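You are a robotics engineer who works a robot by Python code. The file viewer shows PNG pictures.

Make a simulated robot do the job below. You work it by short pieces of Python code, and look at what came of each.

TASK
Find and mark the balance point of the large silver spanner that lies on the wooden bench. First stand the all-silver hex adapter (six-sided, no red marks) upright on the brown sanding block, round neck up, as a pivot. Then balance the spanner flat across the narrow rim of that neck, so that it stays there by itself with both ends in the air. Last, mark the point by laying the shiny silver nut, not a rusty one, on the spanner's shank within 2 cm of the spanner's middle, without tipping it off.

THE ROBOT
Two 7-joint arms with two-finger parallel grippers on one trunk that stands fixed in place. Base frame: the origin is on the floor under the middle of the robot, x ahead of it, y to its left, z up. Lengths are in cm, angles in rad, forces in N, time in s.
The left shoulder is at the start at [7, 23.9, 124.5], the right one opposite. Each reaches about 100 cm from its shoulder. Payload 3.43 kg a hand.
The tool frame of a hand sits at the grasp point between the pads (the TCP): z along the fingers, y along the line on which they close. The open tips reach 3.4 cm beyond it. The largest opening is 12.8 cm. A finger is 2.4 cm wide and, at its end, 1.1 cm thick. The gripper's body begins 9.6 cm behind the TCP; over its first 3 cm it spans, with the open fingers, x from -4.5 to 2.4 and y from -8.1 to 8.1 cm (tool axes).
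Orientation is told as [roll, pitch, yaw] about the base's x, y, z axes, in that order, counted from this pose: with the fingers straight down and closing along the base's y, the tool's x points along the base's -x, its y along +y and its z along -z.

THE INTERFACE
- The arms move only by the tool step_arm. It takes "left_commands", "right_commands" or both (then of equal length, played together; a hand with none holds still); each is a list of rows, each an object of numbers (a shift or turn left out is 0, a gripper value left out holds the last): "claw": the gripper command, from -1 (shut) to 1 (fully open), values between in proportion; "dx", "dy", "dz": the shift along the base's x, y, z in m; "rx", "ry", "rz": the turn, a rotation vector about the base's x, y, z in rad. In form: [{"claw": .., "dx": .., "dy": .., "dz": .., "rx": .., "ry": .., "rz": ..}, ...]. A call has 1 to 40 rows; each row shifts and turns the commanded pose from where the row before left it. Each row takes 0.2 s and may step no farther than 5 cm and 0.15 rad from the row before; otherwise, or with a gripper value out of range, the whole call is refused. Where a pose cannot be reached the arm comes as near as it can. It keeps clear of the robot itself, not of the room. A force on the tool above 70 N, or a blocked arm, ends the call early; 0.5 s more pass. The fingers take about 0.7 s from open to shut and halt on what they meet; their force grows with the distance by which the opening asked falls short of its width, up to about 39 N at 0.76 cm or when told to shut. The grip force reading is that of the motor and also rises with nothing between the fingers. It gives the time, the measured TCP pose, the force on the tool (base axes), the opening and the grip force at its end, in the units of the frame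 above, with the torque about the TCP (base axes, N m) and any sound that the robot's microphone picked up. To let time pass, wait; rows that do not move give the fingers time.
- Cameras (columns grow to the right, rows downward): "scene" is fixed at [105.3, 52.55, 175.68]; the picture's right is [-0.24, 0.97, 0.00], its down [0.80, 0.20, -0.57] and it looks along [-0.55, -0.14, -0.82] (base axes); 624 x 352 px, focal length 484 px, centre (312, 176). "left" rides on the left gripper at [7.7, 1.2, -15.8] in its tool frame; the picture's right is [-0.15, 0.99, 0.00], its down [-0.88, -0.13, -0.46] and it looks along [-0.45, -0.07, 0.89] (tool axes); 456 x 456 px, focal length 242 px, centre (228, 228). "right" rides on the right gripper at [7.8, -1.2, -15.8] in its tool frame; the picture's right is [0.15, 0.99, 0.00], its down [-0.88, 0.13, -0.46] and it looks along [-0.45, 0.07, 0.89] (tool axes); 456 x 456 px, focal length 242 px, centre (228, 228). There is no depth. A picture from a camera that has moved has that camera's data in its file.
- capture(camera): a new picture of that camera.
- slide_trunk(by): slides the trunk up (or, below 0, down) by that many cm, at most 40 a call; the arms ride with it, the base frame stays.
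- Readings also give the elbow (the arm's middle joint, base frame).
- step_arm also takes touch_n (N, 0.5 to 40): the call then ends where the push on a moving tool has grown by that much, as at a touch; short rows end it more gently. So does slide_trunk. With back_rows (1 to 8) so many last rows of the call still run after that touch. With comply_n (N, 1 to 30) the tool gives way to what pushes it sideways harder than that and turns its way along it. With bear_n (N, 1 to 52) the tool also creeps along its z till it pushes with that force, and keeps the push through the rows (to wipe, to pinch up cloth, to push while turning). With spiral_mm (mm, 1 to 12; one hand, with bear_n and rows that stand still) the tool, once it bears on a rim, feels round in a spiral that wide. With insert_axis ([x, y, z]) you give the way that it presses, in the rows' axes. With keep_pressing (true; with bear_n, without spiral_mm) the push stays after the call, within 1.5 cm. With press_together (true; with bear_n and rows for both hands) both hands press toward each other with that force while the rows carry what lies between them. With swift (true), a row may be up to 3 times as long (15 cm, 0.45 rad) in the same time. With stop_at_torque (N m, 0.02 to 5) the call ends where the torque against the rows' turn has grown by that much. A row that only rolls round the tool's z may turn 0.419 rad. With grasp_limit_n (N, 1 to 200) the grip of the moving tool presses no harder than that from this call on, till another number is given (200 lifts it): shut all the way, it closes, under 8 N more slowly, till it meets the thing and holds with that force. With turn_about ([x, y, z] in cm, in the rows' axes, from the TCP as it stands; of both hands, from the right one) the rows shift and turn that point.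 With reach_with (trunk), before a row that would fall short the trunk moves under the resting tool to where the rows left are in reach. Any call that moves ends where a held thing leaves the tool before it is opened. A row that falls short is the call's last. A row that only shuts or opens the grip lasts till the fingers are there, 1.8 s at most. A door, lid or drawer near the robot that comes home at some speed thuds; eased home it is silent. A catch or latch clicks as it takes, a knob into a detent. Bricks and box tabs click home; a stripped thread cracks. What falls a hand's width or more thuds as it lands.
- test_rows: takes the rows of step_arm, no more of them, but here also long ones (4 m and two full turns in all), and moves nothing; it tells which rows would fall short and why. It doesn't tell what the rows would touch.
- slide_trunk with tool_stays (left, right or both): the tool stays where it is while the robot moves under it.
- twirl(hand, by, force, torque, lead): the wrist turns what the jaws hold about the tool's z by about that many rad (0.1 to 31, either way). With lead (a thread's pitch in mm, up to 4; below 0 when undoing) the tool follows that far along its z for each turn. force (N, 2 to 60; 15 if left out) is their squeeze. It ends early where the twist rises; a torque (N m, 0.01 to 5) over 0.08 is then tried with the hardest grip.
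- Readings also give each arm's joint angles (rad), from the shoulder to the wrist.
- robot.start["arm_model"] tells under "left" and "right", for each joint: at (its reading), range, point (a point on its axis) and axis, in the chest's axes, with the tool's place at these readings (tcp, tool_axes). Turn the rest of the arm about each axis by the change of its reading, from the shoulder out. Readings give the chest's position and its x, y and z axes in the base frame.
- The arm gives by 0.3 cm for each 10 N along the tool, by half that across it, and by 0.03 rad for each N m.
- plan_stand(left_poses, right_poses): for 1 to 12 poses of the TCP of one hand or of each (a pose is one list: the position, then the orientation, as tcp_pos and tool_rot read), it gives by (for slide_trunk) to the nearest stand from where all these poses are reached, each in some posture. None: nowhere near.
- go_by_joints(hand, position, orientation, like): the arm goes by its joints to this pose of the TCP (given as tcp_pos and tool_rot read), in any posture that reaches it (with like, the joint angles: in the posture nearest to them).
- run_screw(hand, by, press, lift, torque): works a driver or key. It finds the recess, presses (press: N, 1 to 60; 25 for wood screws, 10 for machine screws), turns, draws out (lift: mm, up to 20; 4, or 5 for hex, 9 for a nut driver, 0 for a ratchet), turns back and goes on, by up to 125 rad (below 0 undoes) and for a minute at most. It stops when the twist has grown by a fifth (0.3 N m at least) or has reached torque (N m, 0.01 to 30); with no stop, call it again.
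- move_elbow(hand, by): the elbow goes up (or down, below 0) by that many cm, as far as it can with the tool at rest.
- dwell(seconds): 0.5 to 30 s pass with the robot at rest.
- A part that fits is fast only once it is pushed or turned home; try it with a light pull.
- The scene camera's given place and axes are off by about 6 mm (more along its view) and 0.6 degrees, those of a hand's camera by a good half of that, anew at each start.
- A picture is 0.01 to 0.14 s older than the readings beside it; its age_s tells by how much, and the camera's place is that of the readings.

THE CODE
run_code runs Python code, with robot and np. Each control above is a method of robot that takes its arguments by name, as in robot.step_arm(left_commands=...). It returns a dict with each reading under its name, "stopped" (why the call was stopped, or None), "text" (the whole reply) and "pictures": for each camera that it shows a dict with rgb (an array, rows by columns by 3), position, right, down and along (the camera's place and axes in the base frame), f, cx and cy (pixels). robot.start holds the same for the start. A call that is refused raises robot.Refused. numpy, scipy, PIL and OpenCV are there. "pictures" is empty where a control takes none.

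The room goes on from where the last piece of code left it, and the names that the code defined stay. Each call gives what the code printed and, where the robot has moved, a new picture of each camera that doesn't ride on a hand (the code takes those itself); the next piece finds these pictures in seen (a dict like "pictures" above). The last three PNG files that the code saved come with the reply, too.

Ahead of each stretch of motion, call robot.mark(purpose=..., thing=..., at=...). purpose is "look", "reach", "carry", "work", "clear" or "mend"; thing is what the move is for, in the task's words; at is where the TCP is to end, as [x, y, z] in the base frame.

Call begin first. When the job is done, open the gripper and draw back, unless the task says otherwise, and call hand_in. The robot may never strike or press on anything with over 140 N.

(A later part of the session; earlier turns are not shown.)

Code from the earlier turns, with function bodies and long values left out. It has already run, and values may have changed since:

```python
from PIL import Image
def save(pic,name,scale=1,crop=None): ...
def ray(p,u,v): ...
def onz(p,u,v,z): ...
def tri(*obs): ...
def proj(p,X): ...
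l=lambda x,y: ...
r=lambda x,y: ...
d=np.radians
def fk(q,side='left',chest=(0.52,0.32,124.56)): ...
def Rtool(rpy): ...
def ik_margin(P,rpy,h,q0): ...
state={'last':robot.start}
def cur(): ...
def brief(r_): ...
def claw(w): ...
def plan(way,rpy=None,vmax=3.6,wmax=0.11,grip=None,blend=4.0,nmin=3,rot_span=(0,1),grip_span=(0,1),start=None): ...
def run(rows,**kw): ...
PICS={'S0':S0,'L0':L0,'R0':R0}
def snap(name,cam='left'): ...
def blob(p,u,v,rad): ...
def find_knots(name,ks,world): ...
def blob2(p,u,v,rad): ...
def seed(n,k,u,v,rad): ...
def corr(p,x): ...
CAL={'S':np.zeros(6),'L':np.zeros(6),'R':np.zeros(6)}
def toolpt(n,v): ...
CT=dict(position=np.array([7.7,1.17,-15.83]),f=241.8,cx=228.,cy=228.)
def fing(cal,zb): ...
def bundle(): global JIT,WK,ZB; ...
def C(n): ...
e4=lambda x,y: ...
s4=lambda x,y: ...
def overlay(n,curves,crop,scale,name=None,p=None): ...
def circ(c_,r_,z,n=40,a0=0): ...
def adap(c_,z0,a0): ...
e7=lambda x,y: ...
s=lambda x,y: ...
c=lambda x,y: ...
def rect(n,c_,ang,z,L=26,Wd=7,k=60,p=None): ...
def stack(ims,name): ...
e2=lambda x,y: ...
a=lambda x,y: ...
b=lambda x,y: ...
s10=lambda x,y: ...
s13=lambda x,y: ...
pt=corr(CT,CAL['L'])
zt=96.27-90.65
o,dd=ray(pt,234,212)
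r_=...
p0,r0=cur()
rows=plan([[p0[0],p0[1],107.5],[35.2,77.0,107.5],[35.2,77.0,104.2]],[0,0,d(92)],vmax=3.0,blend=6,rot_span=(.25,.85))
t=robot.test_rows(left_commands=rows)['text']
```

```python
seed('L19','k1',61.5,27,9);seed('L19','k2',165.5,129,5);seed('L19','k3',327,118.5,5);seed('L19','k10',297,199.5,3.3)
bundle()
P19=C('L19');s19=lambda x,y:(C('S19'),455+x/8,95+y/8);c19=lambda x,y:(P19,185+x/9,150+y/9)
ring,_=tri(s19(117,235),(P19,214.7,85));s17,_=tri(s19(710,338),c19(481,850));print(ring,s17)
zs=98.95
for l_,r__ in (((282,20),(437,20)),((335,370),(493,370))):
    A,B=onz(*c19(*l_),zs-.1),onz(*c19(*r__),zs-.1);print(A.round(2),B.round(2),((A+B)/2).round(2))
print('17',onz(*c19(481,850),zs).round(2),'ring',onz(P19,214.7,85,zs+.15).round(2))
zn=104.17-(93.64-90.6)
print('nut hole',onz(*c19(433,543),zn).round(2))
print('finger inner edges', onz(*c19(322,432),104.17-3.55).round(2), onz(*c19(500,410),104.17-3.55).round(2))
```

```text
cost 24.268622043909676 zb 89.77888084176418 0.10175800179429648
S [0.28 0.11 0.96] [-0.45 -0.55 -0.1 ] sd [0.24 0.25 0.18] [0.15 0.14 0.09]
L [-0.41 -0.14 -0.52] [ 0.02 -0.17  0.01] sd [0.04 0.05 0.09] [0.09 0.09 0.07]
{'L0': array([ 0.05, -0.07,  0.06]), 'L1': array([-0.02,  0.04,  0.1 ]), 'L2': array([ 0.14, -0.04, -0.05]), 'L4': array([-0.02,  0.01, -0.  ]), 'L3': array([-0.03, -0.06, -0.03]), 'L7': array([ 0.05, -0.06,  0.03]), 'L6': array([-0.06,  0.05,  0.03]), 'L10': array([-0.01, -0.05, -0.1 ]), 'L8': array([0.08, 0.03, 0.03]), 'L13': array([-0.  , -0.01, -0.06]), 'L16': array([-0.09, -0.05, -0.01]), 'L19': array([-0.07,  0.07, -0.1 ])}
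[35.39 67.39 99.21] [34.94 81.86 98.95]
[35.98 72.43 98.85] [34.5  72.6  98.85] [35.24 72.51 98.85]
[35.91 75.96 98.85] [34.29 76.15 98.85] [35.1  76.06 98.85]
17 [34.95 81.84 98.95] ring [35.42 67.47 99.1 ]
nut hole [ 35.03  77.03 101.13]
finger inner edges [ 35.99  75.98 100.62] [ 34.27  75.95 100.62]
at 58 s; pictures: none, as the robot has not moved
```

```python
robot.mark(purpose='carry',thing='shiny silver nut',at=[35.12,76.9,102.8])
rows=[dict(dx=.0003,dy=-.0003,dz=-.004,rx=.001,ry=.001),dict(dx=.0004,dy=-.0003,dz=-.004,rx=.001,ry=.001),dict(dz=-.002,rx=.001,ry=.001)]+[dict(dz=-.0006)]*16
r_=run(rows,touch_n=2.0)
r_=run([{},{},{}]);print(r_.get('left_mean force'))
snap('L20');snap('S20','scene');save(PICS['S20'],'b.png',8,(455,95,595,190));save(PICS['L20'],'c.png',9,(185,150,285,255))
```

```text
{'stopped': "stopped in row 12 (left hand): the force on the tool changed by as much as was asked; the commanded pose now lies on the row's line, as far along as the tool got", 'time_s': 61.1, 'left_tcp_pos': [35.14, 76.93, 102.72], 'left_tool_rot': [-0.005, -0.005, 1.605], 'left_wrist_force': [1.3, 0.1, 0.5], 'left_torque': [0.01, 0.02, 0.02], 'left_gripper_width': 1.56, 'left_grasp_force': 14.6, 'left_joint angles': [0.508, 1.918, -0.476, 1.457, 1.859, -1.649, 1.34], 'left_elbow': [2.93, 64.74, 122.89]}
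{'stopped': None, 'time_s': 61.9, 'left_tcp_pos': [35.13, 77.03, 102.74], 'left_tool_rot': [-0.005, -0.003, 1.605], 'left_wrist_force': [0.2, 0.1, 0.5], 'left_torque': [-0.04, 0.03, 0.03], 'left_gripper_width': 1.56, 'left_grasp_force': 14.7, 'left_joint angles': [0.506, 1.916, -0.473, 1.454, 1.859, -1.651, 1.337], 'left_elbow': [3.22, 64.93, 122.65]}
[0.27, -0.11, 1.32]
at 62 s; pictures: scene, b.png, c.png
```

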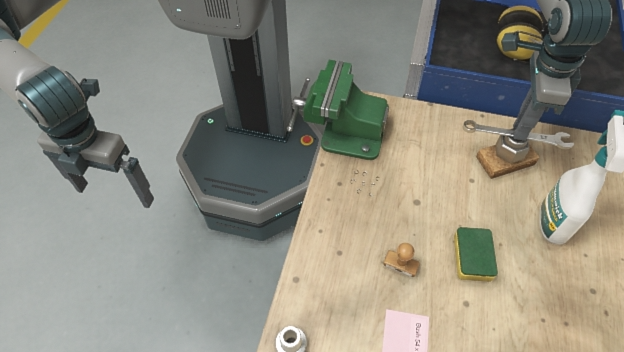

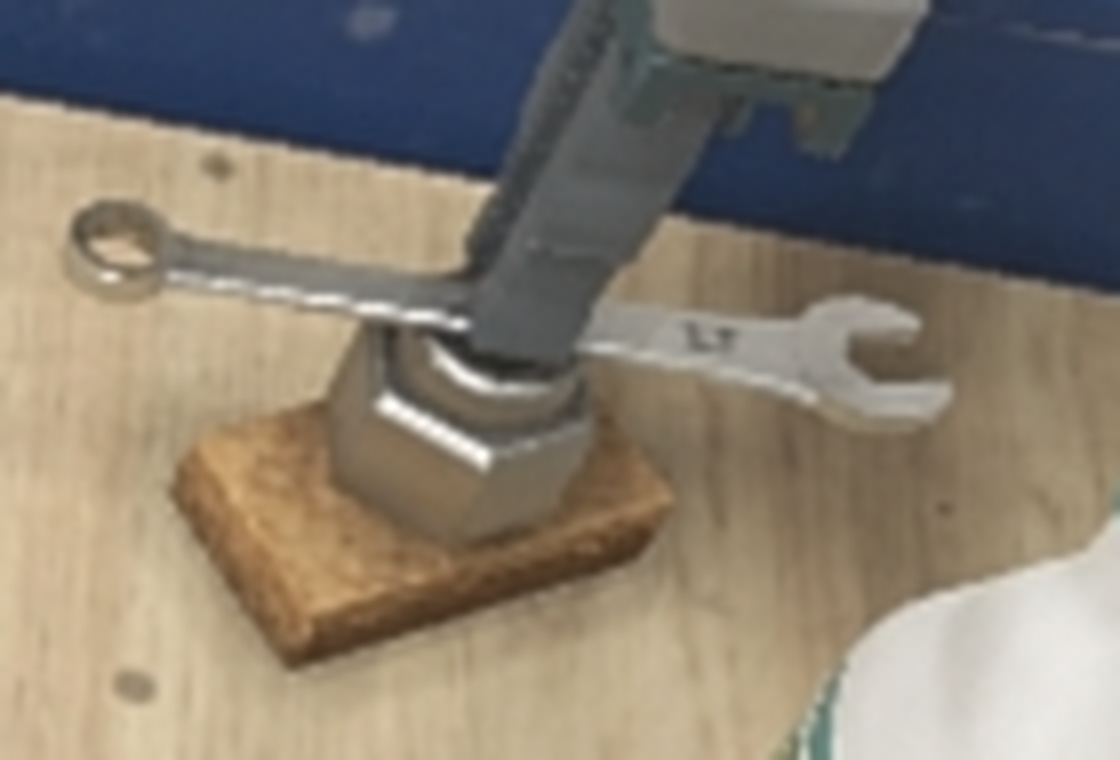

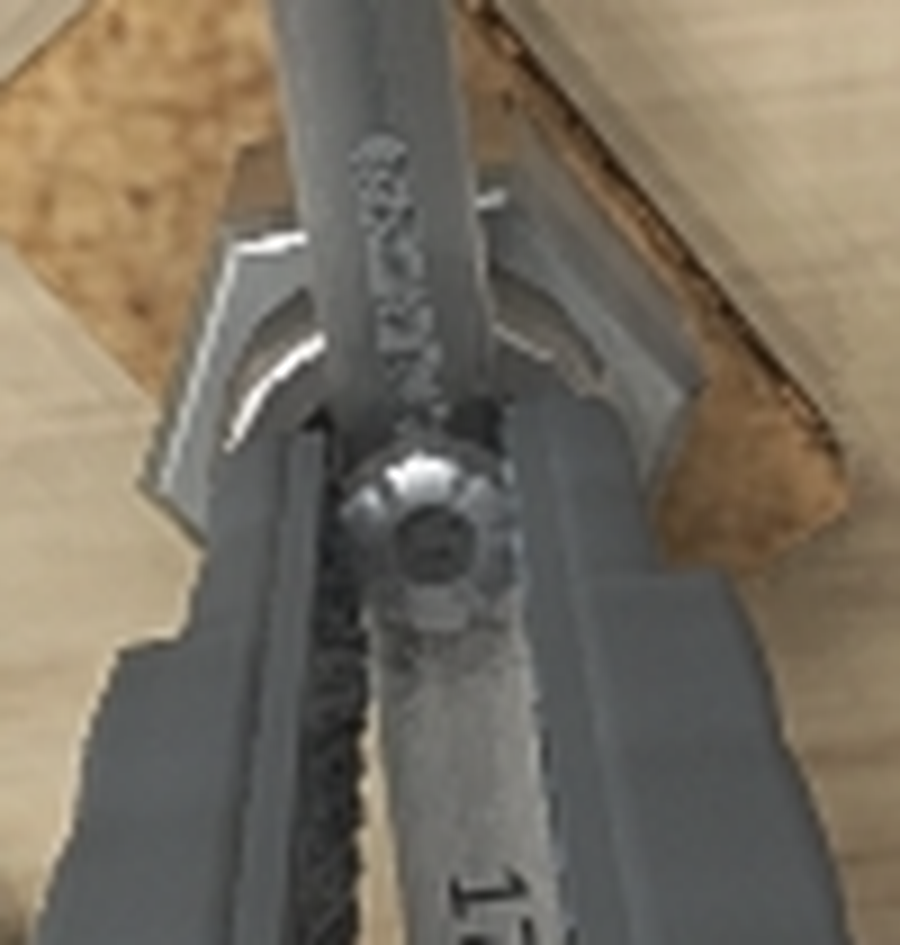

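```python
robot.mark(purpose='clear',thing='shiny silver nut',at=[38,66,114])
r_=run([dict(claw=claw(1.3)),dict(claw=claw(1.8)),dict(claw=claw(2.4)),dict(claw=claw(3.2)),dict(claw=claw(4.0))])
snap('L21')
p0,r0=cur()
rows=plan([[p0[0],p0[1],111],[38,66,114]],None,vmax=2.6,blend=4,grip=(claw(4.0),1),grip_span=(.25,.95))
run(rows)
snap('L22');snap('S22','scene');save(PICS['L22'],'a.png',2);save(PICS['S22'],'b.png',8,(455,95,595,190));save(PICS['L21'],'c.png',9,(185,150,285,255))
```

```text
{'stopped': None, 'time_s': 63.2, 'left_tcp_pos': [35.13, 77.03, 102.74], 'left_tool_rot': [0.002, -0.008, 1.604], 'left_wrist_force': [0.6, -0.1, -0.1], 'left_torque': [-0.05, -0.01, 0.0], 'left_gripper_width': 3.96, 'left_grasp_force': 0.0, 'left_joint angles': [0.501, 1.916, -0.471, 1.459, 1.855, -1.653, 1.342], 'left_elbow': [3.15, 65.04, 122.67]}
{'stopped': None, 'time_s': 65.8, 'left_tcp_pos': [38.21, 66.05, 114.13], 'left_tool_rot': [0.003, -0.008, 1.606], 'left_wrist_force': [0.3, 1.2, -0.5], 'left_torque': [0.02, 0.03, 0.02], 'left_gripper_width': 12.82, 'left_grasp_force': 0.1, 'left_joint angles': [0.258, 2.072, -0.082, 1.583, 2.053, -1.749, 1.574], 'left_elbow': [5.05, 61.53, 130.61]}
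at 66 s; pictures: scene, a.png, b.png, c.png
```

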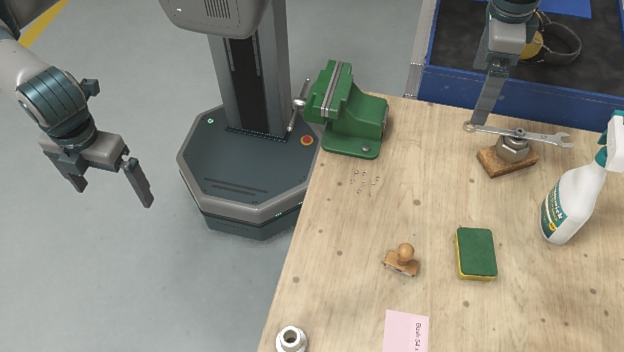

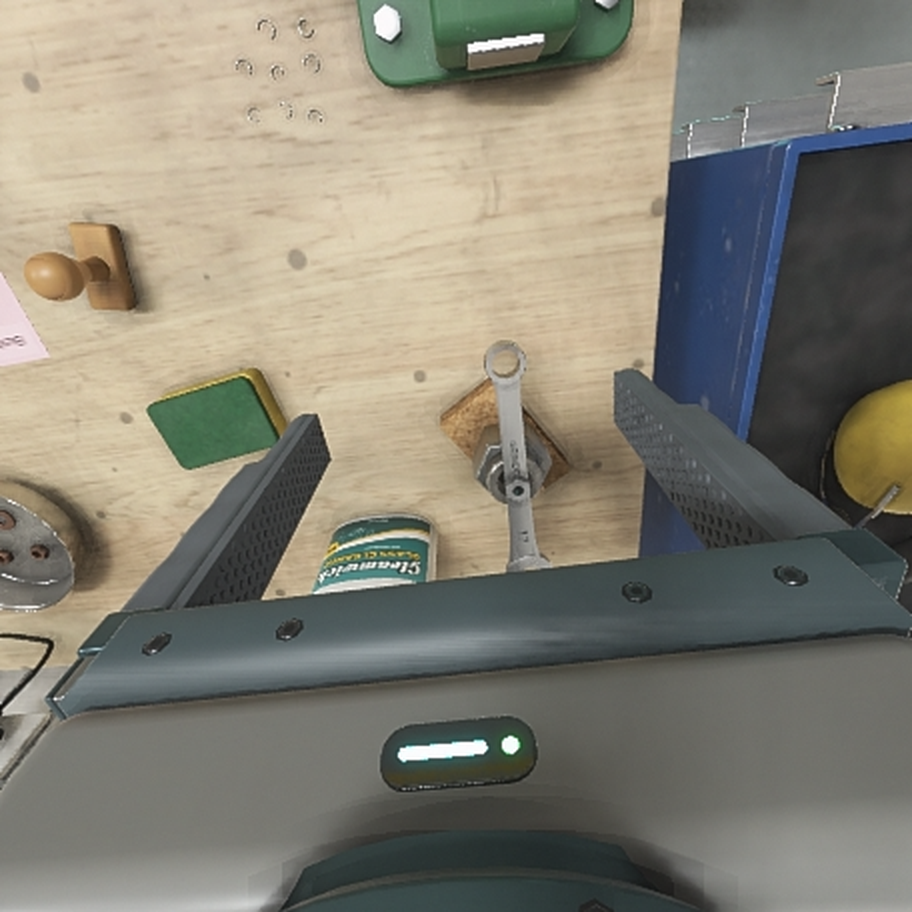

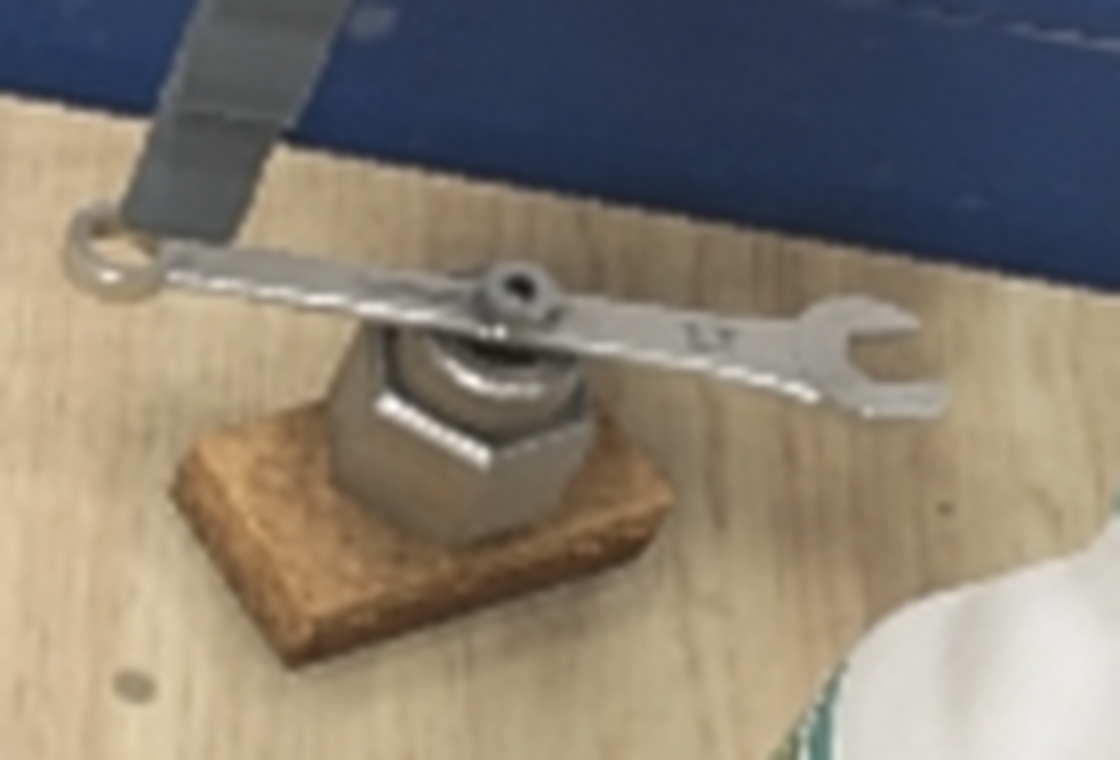

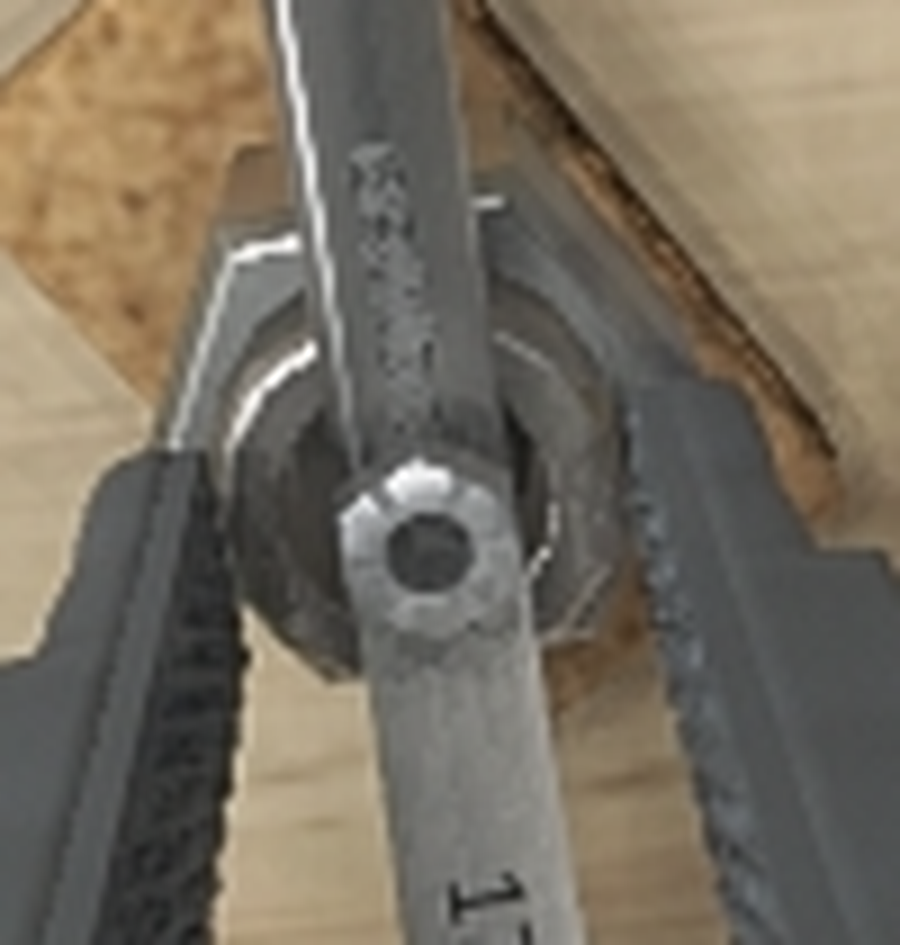

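```python
r_=robot.dwell(seconds=2);state['last']=r_
snap('S23','scene');snap('L23')
s23=lambda x,y:(C('S23'),455+x/8,95+y/8)
nut,_=tri(s23(519,286),(C('L23'),258.7,245.5));ring,_=tri(s23(117,235),(C('L23'),253,180))
e1=onz(*s23(66,238),99.1);e2_=onz(*s23(950,392),99.0)
ax=np.array([np.cos(d(91.8)),np.sin(d(91.8)),0])
print('nut',nut,'ring',ring,'length',(e2_-e1)@ax,'nut from middle along shank',(nut-(e1+e2_)/2)@ax)
stack([Image.fromarray(PICS[n]['rgb']).crop((240,40,624,352)).resize((960,780),Image.LANCZOS) for n in ('S0','S23')],'a.png')
```

```text
nut [35.28 76.96 99.96] ring [35.41 67.29 99.25] length 21.48434400502132 nut from middle along shank 0.143801996241636
at 68 s; pictures: scene, a.png
```

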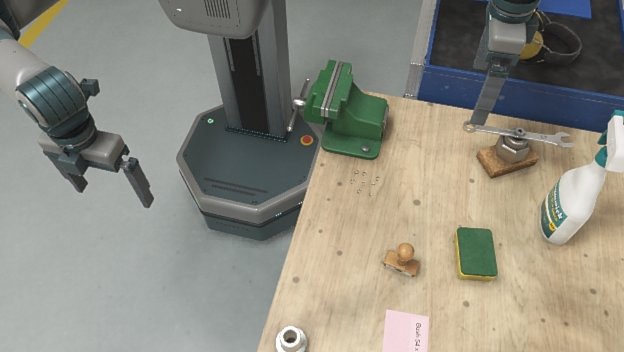

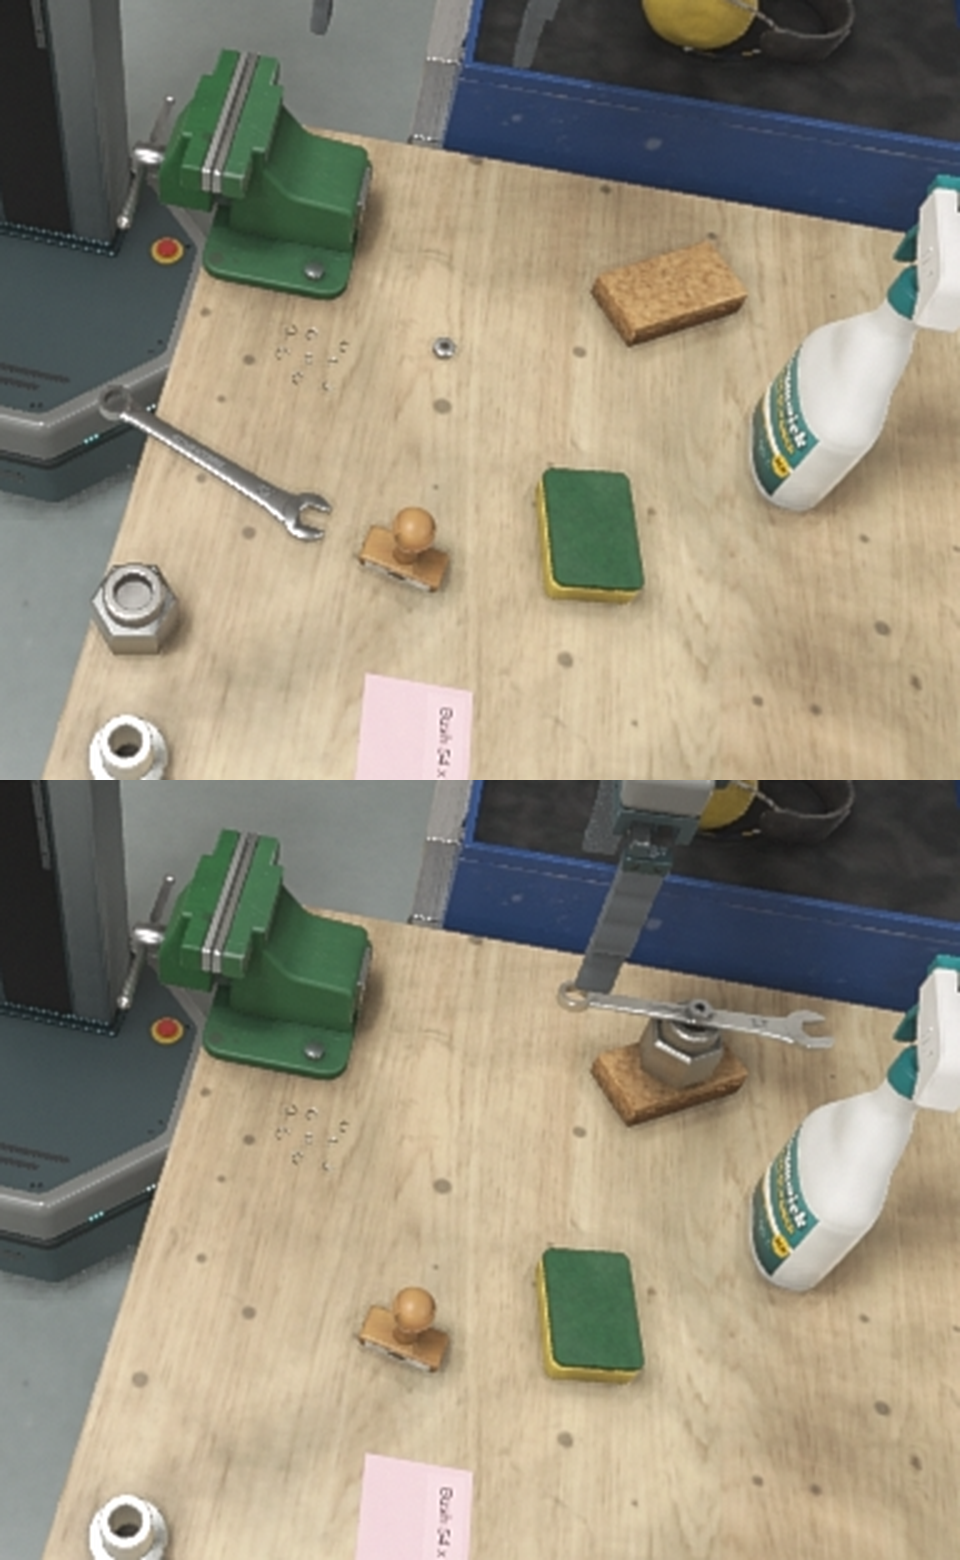

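Request:
hand_in()

```text
Handed in.
```

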